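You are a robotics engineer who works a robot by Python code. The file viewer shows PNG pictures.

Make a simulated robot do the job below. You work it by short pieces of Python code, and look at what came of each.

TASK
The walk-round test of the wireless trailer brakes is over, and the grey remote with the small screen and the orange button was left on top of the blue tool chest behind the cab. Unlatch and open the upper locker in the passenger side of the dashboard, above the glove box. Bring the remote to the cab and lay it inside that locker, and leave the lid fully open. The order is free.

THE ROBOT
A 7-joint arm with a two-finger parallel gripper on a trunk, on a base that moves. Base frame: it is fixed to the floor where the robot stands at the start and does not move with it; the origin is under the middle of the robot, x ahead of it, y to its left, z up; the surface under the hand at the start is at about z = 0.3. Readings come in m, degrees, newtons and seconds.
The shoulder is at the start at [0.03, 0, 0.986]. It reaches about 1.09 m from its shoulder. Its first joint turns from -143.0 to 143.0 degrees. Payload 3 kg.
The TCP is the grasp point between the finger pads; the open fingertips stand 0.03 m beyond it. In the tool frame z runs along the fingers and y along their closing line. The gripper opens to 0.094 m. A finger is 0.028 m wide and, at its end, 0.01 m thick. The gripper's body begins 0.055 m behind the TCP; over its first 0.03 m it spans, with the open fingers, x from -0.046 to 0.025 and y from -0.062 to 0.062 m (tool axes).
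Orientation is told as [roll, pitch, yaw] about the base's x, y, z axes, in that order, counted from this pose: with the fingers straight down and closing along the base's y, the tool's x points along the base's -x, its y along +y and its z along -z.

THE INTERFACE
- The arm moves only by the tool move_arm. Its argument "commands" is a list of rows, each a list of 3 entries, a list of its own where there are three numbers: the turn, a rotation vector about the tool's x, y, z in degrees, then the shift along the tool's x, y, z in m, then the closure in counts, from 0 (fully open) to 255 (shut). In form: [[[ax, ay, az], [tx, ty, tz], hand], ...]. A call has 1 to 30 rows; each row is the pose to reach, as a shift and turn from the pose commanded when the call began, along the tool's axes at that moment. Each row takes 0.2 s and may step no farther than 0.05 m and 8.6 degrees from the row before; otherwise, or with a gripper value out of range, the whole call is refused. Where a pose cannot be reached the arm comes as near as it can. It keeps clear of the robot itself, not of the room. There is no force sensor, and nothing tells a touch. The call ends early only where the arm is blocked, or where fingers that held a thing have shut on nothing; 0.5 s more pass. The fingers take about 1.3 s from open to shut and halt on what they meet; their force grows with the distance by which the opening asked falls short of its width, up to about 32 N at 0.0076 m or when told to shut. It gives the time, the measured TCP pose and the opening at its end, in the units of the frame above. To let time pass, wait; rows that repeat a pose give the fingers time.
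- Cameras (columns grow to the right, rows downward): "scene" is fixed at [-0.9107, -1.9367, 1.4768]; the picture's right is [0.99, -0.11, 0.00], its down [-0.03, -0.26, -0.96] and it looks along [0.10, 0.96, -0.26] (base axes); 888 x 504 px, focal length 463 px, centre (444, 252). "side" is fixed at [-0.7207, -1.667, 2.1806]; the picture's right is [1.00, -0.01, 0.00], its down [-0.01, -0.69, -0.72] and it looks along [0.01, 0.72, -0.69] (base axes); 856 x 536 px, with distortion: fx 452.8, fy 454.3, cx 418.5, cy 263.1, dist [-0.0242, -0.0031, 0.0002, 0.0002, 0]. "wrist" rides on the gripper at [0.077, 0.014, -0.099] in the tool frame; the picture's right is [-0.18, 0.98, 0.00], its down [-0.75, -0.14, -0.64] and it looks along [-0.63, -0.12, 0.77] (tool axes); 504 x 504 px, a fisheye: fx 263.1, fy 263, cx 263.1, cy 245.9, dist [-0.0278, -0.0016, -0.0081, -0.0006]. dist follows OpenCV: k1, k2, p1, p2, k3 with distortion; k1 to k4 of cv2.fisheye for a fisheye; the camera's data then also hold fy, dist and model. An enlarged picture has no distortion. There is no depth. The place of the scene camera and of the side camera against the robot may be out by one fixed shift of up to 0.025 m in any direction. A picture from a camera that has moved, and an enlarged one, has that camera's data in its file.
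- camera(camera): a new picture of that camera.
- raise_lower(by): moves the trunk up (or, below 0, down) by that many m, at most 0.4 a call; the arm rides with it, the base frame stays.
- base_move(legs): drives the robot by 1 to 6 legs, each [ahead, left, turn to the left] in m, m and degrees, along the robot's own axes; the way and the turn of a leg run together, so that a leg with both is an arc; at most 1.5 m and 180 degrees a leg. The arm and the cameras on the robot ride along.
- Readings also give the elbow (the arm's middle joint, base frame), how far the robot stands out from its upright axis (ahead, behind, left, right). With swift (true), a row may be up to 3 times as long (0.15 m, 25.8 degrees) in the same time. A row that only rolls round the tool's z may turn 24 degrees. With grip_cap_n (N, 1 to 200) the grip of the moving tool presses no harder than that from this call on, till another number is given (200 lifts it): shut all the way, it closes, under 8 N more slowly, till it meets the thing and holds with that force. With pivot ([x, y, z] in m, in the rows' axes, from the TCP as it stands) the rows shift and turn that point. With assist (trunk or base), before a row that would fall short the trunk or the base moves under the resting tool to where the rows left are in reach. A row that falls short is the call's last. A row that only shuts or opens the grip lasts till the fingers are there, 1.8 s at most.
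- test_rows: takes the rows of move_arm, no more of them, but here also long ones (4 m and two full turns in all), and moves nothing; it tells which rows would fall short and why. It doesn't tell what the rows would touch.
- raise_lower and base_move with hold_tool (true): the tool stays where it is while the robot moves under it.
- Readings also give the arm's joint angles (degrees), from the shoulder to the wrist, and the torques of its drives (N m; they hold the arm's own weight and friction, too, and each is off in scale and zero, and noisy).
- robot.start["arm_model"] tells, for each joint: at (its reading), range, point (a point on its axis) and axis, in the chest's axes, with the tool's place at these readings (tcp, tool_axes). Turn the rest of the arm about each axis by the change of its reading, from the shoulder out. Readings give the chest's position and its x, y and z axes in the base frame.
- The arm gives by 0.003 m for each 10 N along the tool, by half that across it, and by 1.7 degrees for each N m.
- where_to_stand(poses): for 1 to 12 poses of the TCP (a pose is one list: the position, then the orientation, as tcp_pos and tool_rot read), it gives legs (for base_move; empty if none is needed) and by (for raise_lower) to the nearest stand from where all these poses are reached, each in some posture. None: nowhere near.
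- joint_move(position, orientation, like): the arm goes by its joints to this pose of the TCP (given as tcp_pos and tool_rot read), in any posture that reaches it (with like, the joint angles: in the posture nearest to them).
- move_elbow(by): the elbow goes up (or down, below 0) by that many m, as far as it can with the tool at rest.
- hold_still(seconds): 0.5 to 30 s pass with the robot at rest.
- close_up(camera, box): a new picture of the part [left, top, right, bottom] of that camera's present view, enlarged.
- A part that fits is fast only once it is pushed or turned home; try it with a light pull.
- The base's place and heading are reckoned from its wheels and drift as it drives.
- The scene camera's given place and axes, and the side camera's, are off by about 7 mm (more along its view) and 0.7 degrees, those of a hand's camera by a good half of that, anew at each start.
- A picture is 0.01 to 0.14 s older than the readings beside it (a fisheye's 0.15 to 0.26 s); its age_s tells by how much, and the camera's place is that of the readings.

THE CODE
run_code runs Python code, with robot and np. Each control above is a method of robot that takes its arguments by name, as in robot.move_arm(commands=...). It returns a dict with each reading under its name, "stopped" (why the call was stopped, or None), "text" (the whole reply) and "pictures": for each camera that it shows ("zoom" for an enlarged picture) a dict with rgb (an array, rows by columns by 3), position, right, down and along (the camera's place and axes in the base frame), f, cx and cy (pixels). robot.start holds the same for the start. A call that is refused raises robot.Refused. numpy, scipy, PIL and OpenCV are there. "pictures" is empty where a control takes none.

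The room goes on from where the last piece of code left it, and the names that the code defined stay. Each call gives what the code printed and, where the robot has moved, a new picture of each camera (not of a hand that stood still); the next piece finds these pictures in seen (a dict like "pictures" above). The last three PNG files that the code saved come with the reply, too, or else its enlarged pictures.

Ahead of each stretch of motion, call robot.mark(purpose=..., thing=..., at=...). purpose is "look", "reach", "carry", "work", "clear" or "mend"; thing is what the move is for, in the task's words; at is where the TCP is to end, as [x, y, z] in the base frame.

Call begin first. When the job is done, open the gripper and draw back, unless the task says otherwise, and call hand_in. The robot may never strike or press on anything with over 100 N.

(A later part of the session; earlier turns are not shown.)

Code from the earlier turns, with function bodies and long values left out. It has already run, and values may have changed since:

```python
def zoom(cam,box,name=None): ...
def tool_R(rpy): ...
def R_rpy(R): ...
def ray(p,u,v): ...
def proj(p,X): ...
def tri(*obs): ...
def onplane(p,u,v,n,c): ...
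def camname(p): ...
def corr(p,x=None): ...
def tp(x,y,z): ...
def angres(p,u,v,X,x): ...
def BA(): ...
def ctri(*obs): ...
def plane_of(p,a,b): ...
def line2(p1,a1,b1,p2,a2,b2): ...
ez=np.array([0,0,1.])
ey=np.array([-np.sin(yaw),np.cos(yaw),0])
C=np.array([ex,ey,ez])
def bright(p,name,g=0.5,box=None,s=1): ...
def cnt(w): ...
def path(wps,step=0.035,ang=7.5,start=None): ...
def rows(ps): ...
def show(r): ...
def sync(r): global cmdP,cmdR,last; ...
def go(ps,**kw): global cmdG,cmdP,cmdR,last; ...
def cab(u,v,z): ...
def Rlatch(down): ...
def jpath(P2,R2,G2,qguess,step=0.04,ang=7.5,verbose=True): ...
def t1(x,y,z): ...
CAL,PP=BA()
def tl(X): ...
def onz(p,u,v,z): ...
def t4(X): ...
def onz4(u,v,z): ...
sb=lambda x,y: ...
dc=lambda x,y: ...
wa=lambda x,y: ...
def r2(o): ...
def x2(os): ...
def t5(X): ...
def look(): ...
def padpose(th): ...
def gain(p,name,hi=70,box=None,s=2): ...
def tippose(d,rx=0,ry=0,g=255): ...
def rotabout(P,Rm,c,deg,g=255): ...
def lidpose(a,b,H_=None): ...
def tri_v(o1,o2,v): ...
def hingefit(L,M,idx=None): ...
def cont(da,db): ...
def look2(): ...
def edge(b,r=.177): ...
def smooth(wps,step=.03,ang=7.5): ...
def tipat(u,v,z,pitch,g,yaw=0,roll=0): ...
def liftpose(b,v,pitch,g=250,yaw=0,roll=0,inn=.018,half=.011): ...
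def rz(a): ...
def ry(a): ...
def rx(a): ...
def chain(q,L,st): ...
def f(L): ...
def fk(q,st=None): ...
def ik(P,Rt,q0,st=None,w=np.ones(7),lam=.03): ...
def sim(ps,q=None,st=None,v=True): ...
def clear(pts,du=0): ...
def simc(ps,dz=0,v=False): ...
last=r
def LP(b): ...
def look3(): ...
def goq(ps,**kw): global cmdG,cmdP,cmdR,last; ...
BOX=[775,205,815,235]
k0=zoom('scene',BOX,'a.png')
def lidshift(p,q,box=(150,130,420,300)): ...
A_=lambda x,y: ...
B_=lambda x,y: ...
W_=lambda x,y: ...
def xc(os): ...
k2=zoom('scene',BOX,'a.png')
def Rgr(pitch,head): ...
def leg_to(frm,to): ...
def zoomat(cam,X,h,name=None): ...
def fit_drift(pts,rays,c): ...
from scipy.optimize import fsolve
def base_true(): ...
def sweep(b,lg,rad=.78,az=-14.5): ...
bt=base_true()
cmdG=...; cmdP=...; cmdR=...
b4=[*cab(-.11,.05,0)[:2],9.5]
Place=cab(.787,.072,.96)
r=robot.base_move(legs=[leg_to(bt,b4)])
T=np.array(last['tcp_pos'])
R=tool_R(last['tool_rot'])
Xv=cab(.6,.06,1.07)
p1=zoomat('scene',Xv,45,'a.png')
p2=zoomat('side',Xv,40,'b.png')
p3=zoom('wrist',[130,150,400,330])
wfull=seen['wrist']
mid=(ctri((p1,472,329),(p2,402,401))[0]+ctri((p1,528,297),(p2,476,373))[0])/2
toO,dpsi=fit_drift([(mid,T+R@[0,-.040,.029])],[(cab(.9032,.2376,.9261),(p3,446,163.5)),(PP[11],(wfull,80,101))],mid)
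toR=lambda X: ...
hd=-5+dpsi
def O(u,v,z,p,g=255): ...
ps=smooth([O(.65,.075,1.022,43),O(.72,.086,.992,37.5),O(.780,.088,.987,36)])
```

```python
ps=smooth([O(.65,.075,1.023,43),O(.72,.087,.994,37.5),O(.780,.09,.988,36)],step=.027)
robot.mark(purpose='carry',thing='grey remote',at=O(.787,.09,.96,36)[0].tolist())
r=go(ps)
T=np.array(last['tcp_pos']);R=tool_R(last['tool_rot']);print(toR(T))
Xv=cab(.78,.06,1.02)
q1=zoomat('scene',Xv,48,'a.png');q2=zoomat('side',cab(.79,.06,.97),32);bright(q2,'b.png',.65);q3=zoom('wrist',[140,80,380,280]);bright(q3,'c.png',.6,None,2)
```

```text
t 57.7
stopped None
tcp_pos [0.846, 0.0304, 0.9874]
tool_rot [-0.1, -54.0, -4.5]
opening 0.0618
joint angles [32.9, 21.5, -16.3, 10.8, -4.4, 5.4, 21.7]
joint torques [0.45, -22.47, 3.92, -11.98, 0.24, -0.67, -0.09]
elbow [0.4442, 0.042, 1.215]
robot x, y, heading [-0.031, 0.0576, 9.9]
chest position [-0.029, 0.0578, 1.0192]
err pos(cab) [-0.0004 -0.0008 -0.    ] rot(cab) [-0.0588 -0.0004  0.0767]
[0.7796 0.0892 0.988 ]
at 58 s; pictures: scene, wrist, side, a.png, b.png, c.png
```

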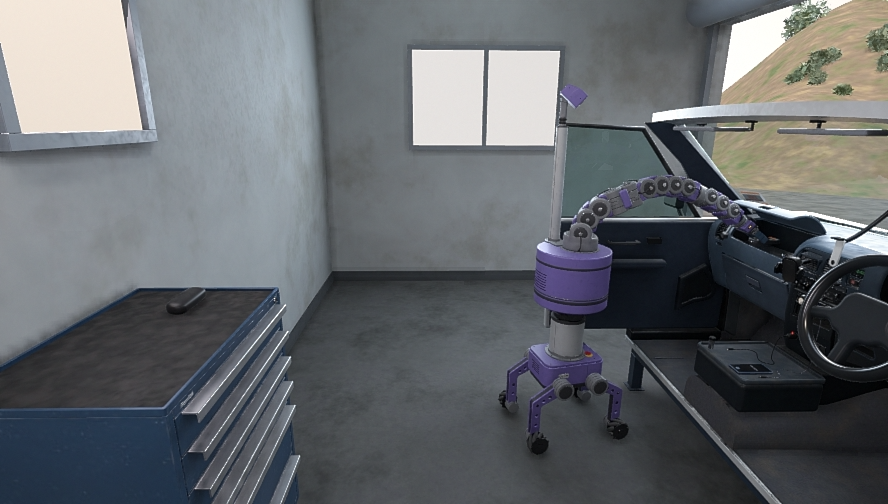

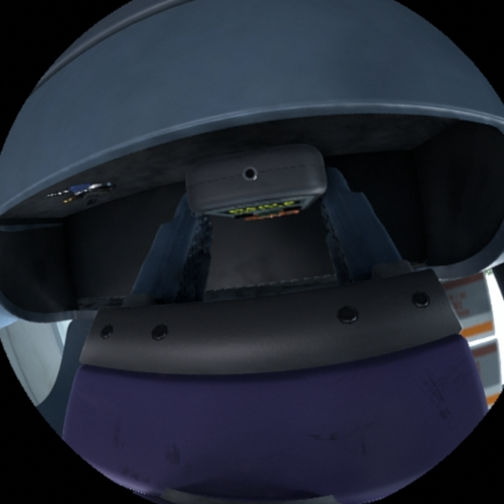

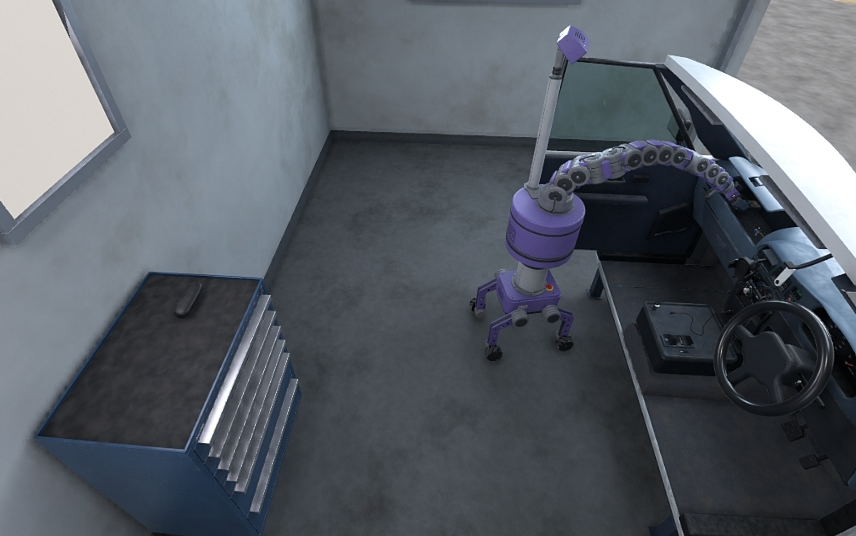

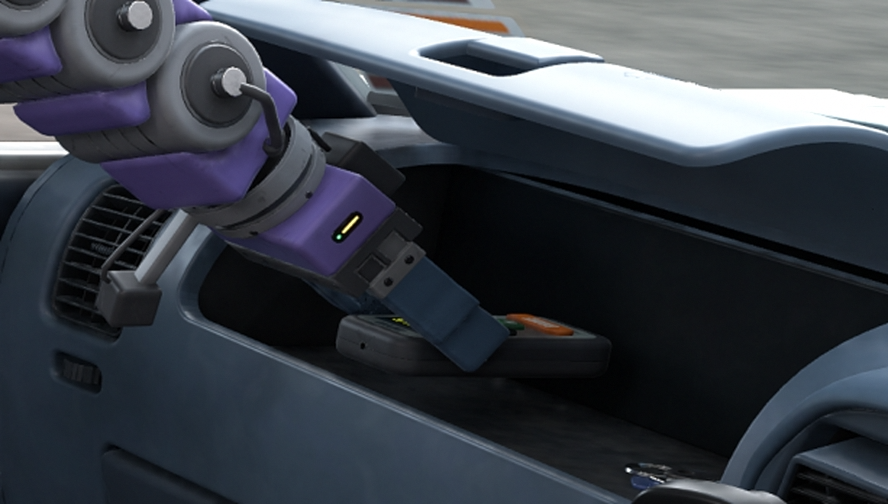

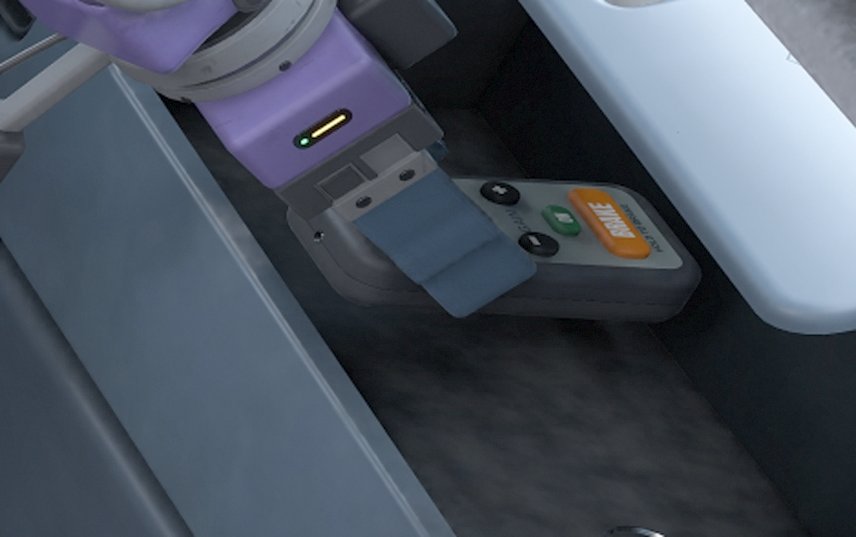

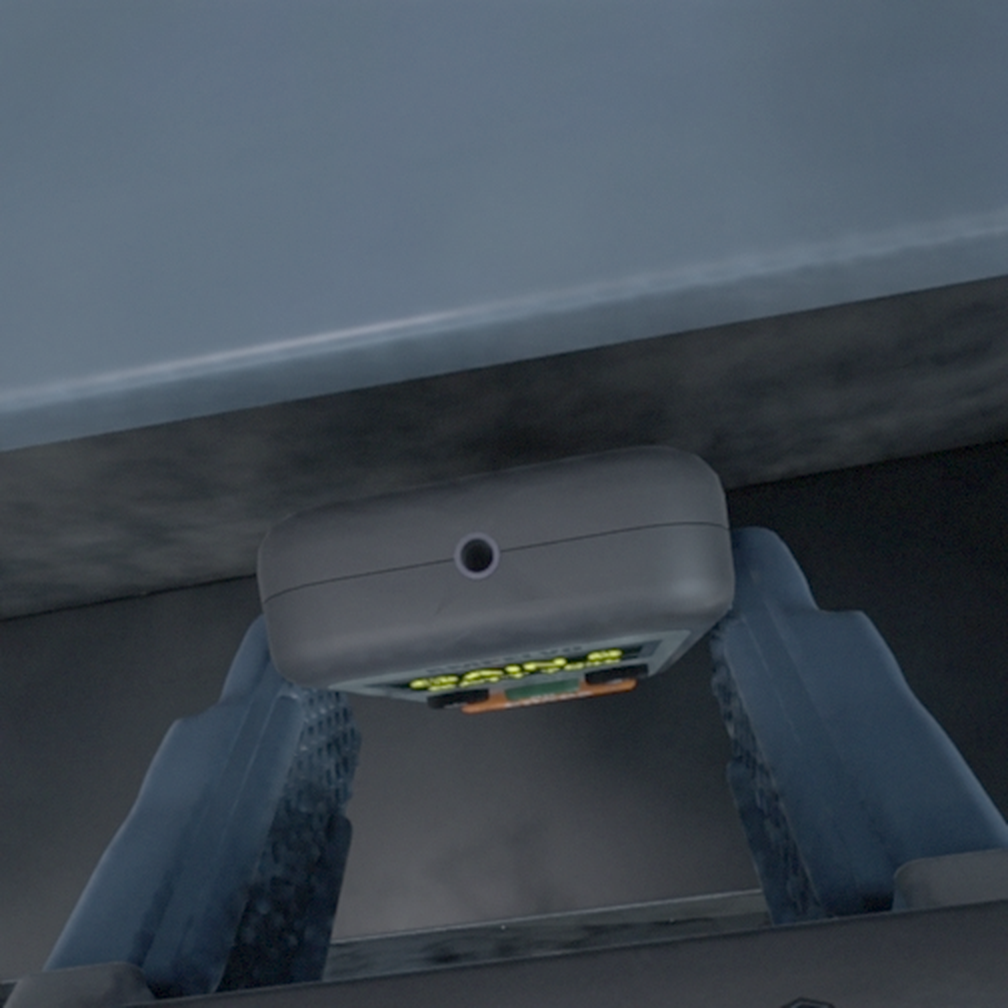

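```python
J=ctri((q1,362,346),(q2,319,236));print('jack',C@J[0],J[1])
print('tip low',C@ctri((q1,470,373),(q2,460,319))[0])
zj=(C@J[0])[2]
print('nose',C@onplane(corr(q2),696,285,ez,zj),C@onplane(corr(q2),680,258,ez,zj+.0108))
print('corner',C@ctri(A_(497,331),(q2,474,108))[0])
print('floor/back',xc([A_(850,460),(q2,720,415)]))
print('sill inner',xc([A_(600,503),(q2,330,348)]), C@onplane(corr(q2),330,348,ez,.9423))
k3=zoom('scene',BOX,'a.png');print('lid',lidshift(k2,k3))
```

```text
jack [0.7653 0.0893 0.9634] [0.0001, 0.0001]
tip low [0.7988 0.0484 0.9587]
nose [0.8889 0.0697 0.9634] [0.878  0.0703 0.9742]
corner [0.9018 0.2344 0.9276]
floor/back (array([0.903, 0.927]), [-0.0, 0.0])
sill inner (array([0.7642, 0.9408]), [0.0, -0.0]) [0.7626 0.0495 0.9423]
lid (array([0.2634, 0.    ]), 0.999193549156189)
at 58 s; pictures: a.png
```

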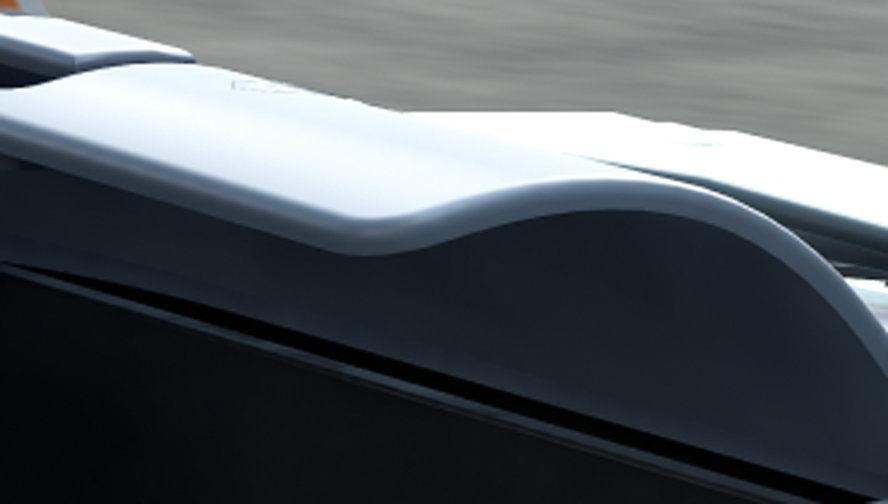

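```python
ps=[O(.7855,.09,.983,36),O(.787,.09,.974,36),O(.787,.09,.966,36),O(.787,.09,.961,36)]
r=go(ps)
T=np.array(last['tcp_pos']);print(toR(T))
q1=zoomat('scene',Xv,48,'a.png');q2=zoomat('side',cab(.79,.06,.97),32);bright(q2,'b.png',.65);q3=zoom('wrist',[140,80,380,280]);bright(q3,'c.png',.6,None,1.5)
```

```text
t 58.8
stopped None
tcp_pos [0.8543, 0.0298, 0.9608]
tool_rot [-0.3, -54.1, -4.4]
opening 0.0618
joint angles [31.4, 22.8, -15.1, 10.5, -11.6, 4.8, 26.5]
joint torques [0.3, -19.45, 2.95, -5.05, 0.11, -0.98, 0.11]
elbow [0.4538, 0.0407, 1.1937]
robot x, y, heading [-0.031, 0.0576, 9.9]
chest position [-0.0291, 0.0578, 1.0192]
err pos(cab) [ 0.001  -0.0008  0.0004] rot(cab) [-0.1753 -0.1014  0.0148]
[0.788  0.0892 0.9614]
at 59 s; pictures: scene, wrist, side, a.png, b.png, c.png
```

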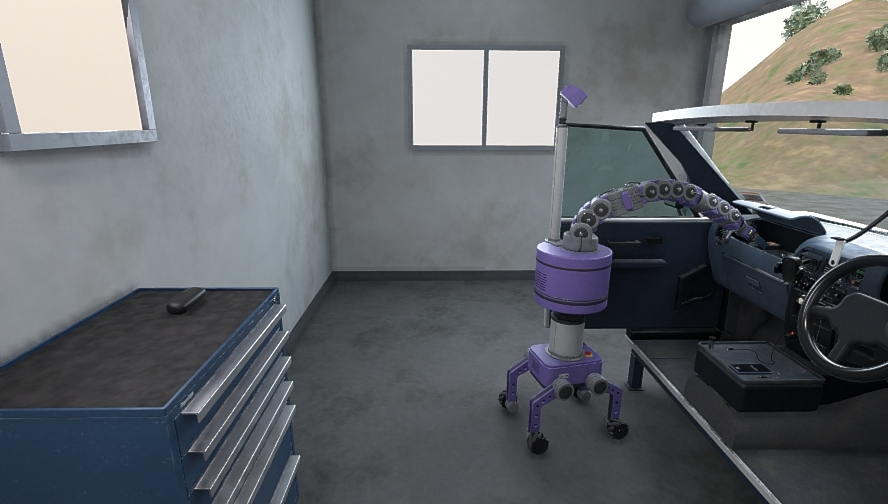

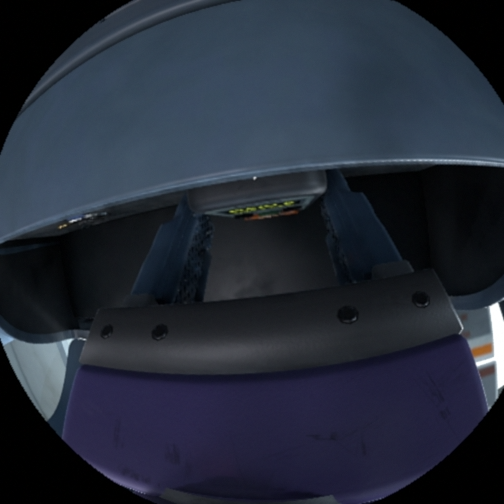

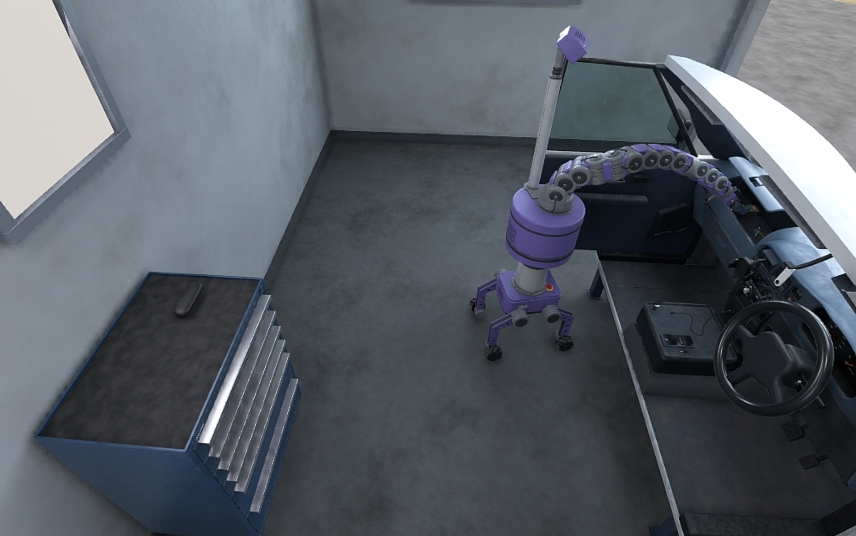

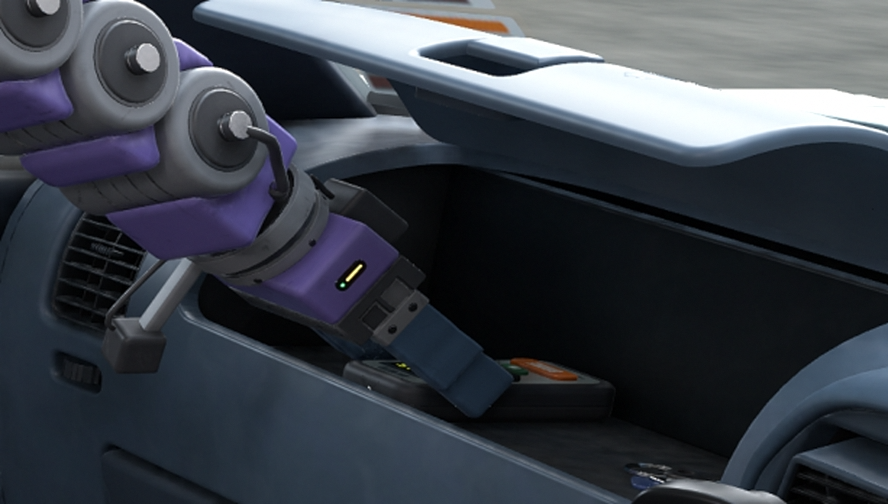

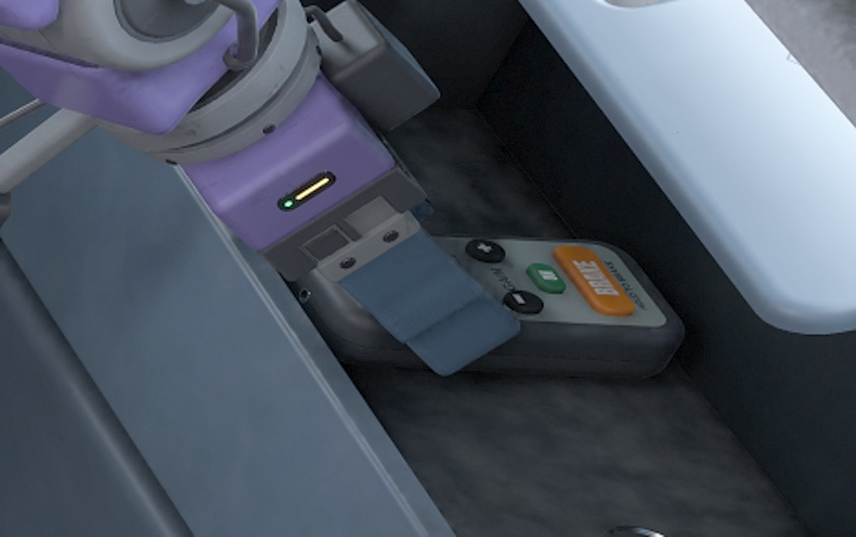

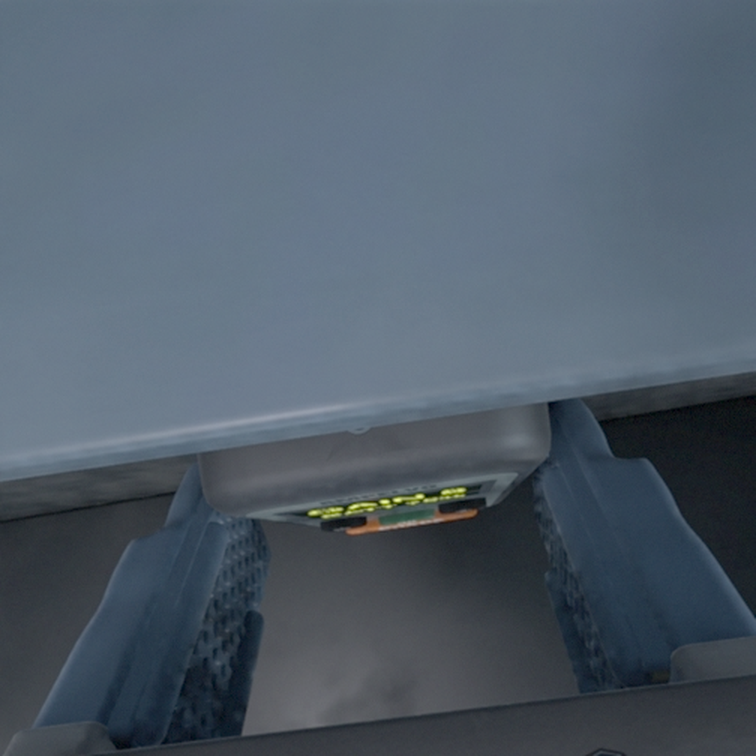

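```python
r=go([O(.787,.09,.9598,36),O(.787,.09,.9598,36,cnt(.08))])
ps=smooth([O(.755,.09,.985,36,15),O(.69,.085,1.003,40,0),O(.61,.075,1.03,48,0)],step=.03)
tx=robot.test_rows(commands=rows(ps))['text'];print(tx)
if tx.startswith('every') and r['opening']>.075:
    robot.mark(purpose='clear',thing='grey remote',at=ps[-1][0].tolist())
    r=go(ps)
q1=zoomat('scene',Xv,55);bright(q1,'a.png',.7);q2=zoomat('side',cab(.79,.02,.97),42);bright(q2,'b.png',.65)
k4=zoom('scene',BOX);print('lid',lidshift(k0,k4))
f3=zoom('side',[140,270,240,370],'c.png')
```

```text
t 59.5
stopped None
tcp_pos [0.8535, 0.0296, 0.9583]
tool_rot [-0.3, -53.8, -4.3]
opening 0.0797
joint angles [31.4, 22.9, -15.1, 10.4, -11.8, 4.9, 26.5]
joint torques [0.49, -19.56, 2.99, -5.35, -0.02, -0.72, 0.09]
elbow [0.4541, 0.0399, 1.1938]
robot x, y, heading [-0.031, 0.0576, 9.9]
chest position [-0.0293, 0.0578, 1.0192]
err pos(cab) [ 0.0002 -0.001  -0.0009] rot(cab) [-0.1786  0.1984  0.1152]
every row is in reach
t 62.0
stopped None
tcp_pos [0.6795, 0.0297, 1.0294]
tool_rot [0.1, -42.0, -4.7]
opening 0.0938
joint angles [15.5, 11.4, -4.0, 23.3, 15.0, 3.4, -7.6]
joint torques [0.77, -16.61, 1.42, -3.85, 0.25, -0.62, 0.01]
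elbow [0.3435, 0.0624, 1.3442]
robot x, y, heading [-0.031, 0.0576, 9.9]
chest position [-0.0294, 0.0579, 1.018]
err pos(cab) [ 0.0037  0.0001 -0.0003] rot(cab) [0.0743 0.0004 0.0245]
lid (array([0., 0.]), 0.9996177554130554)
at 62 s; pictures: scene, wrist, side, a.png, b.png, c.png
```

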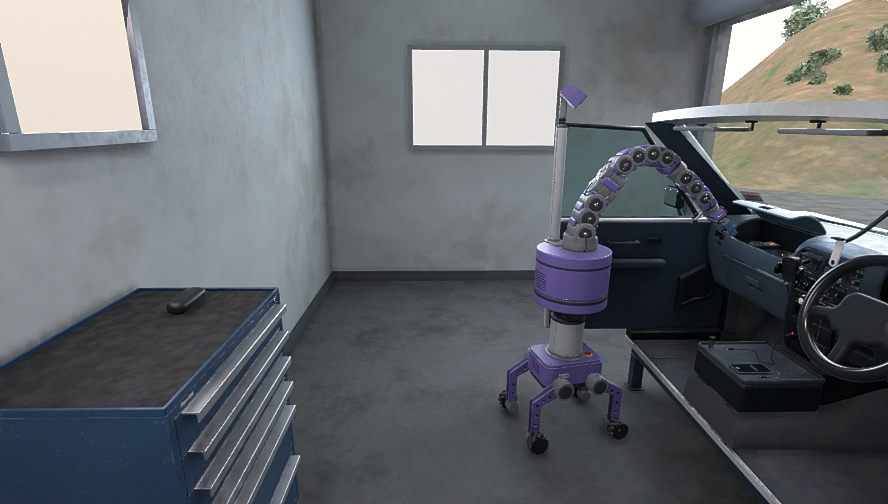

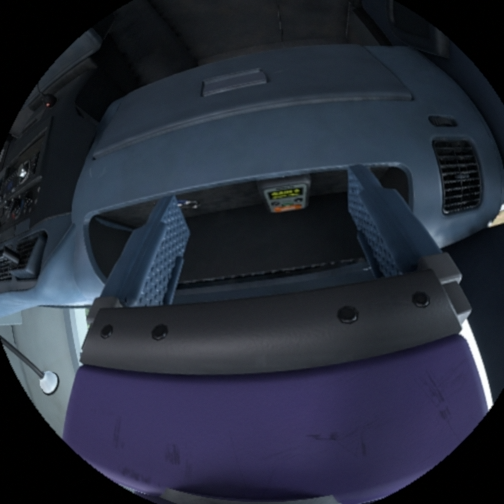

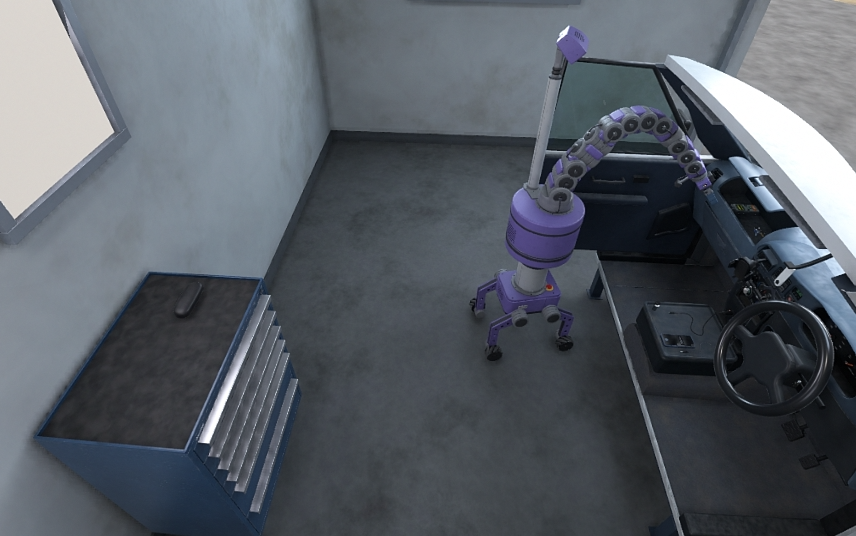

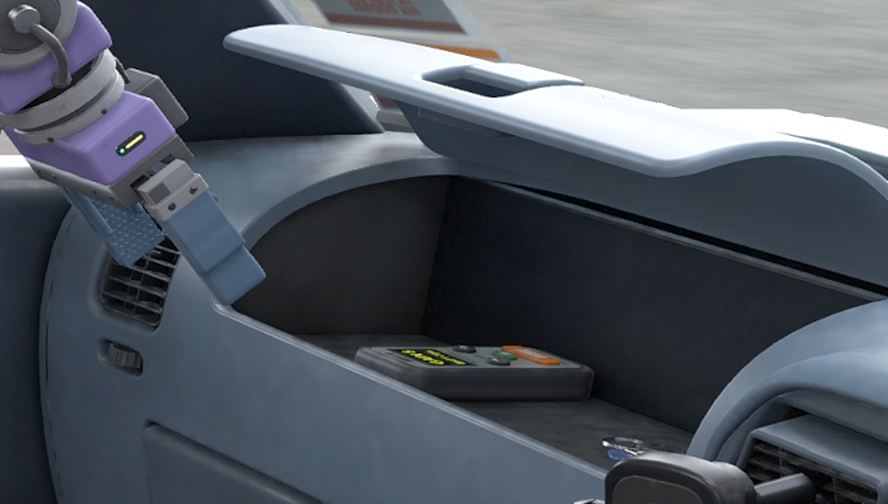

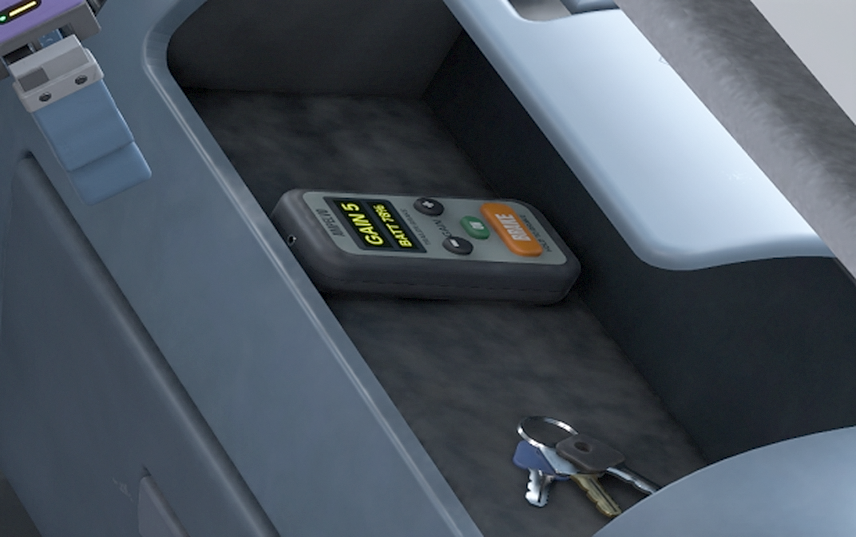

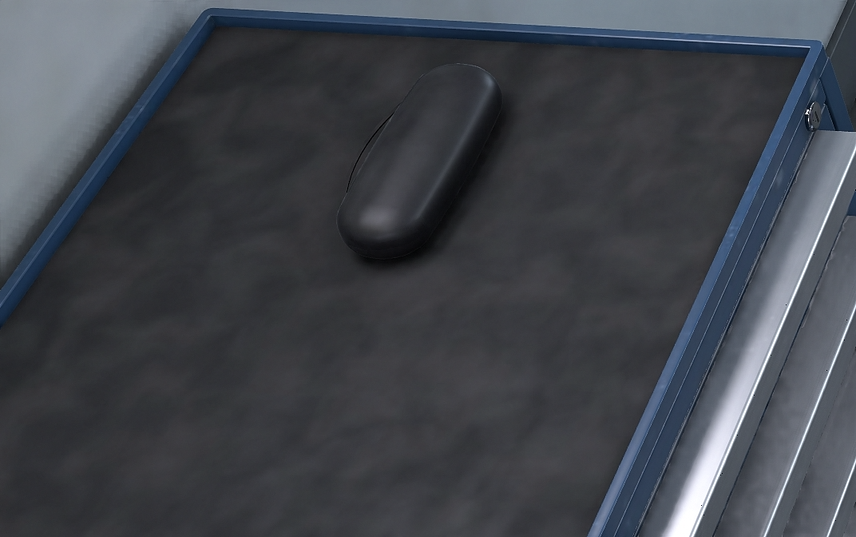

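Request:
hand_in()

```text
Handed in.
```

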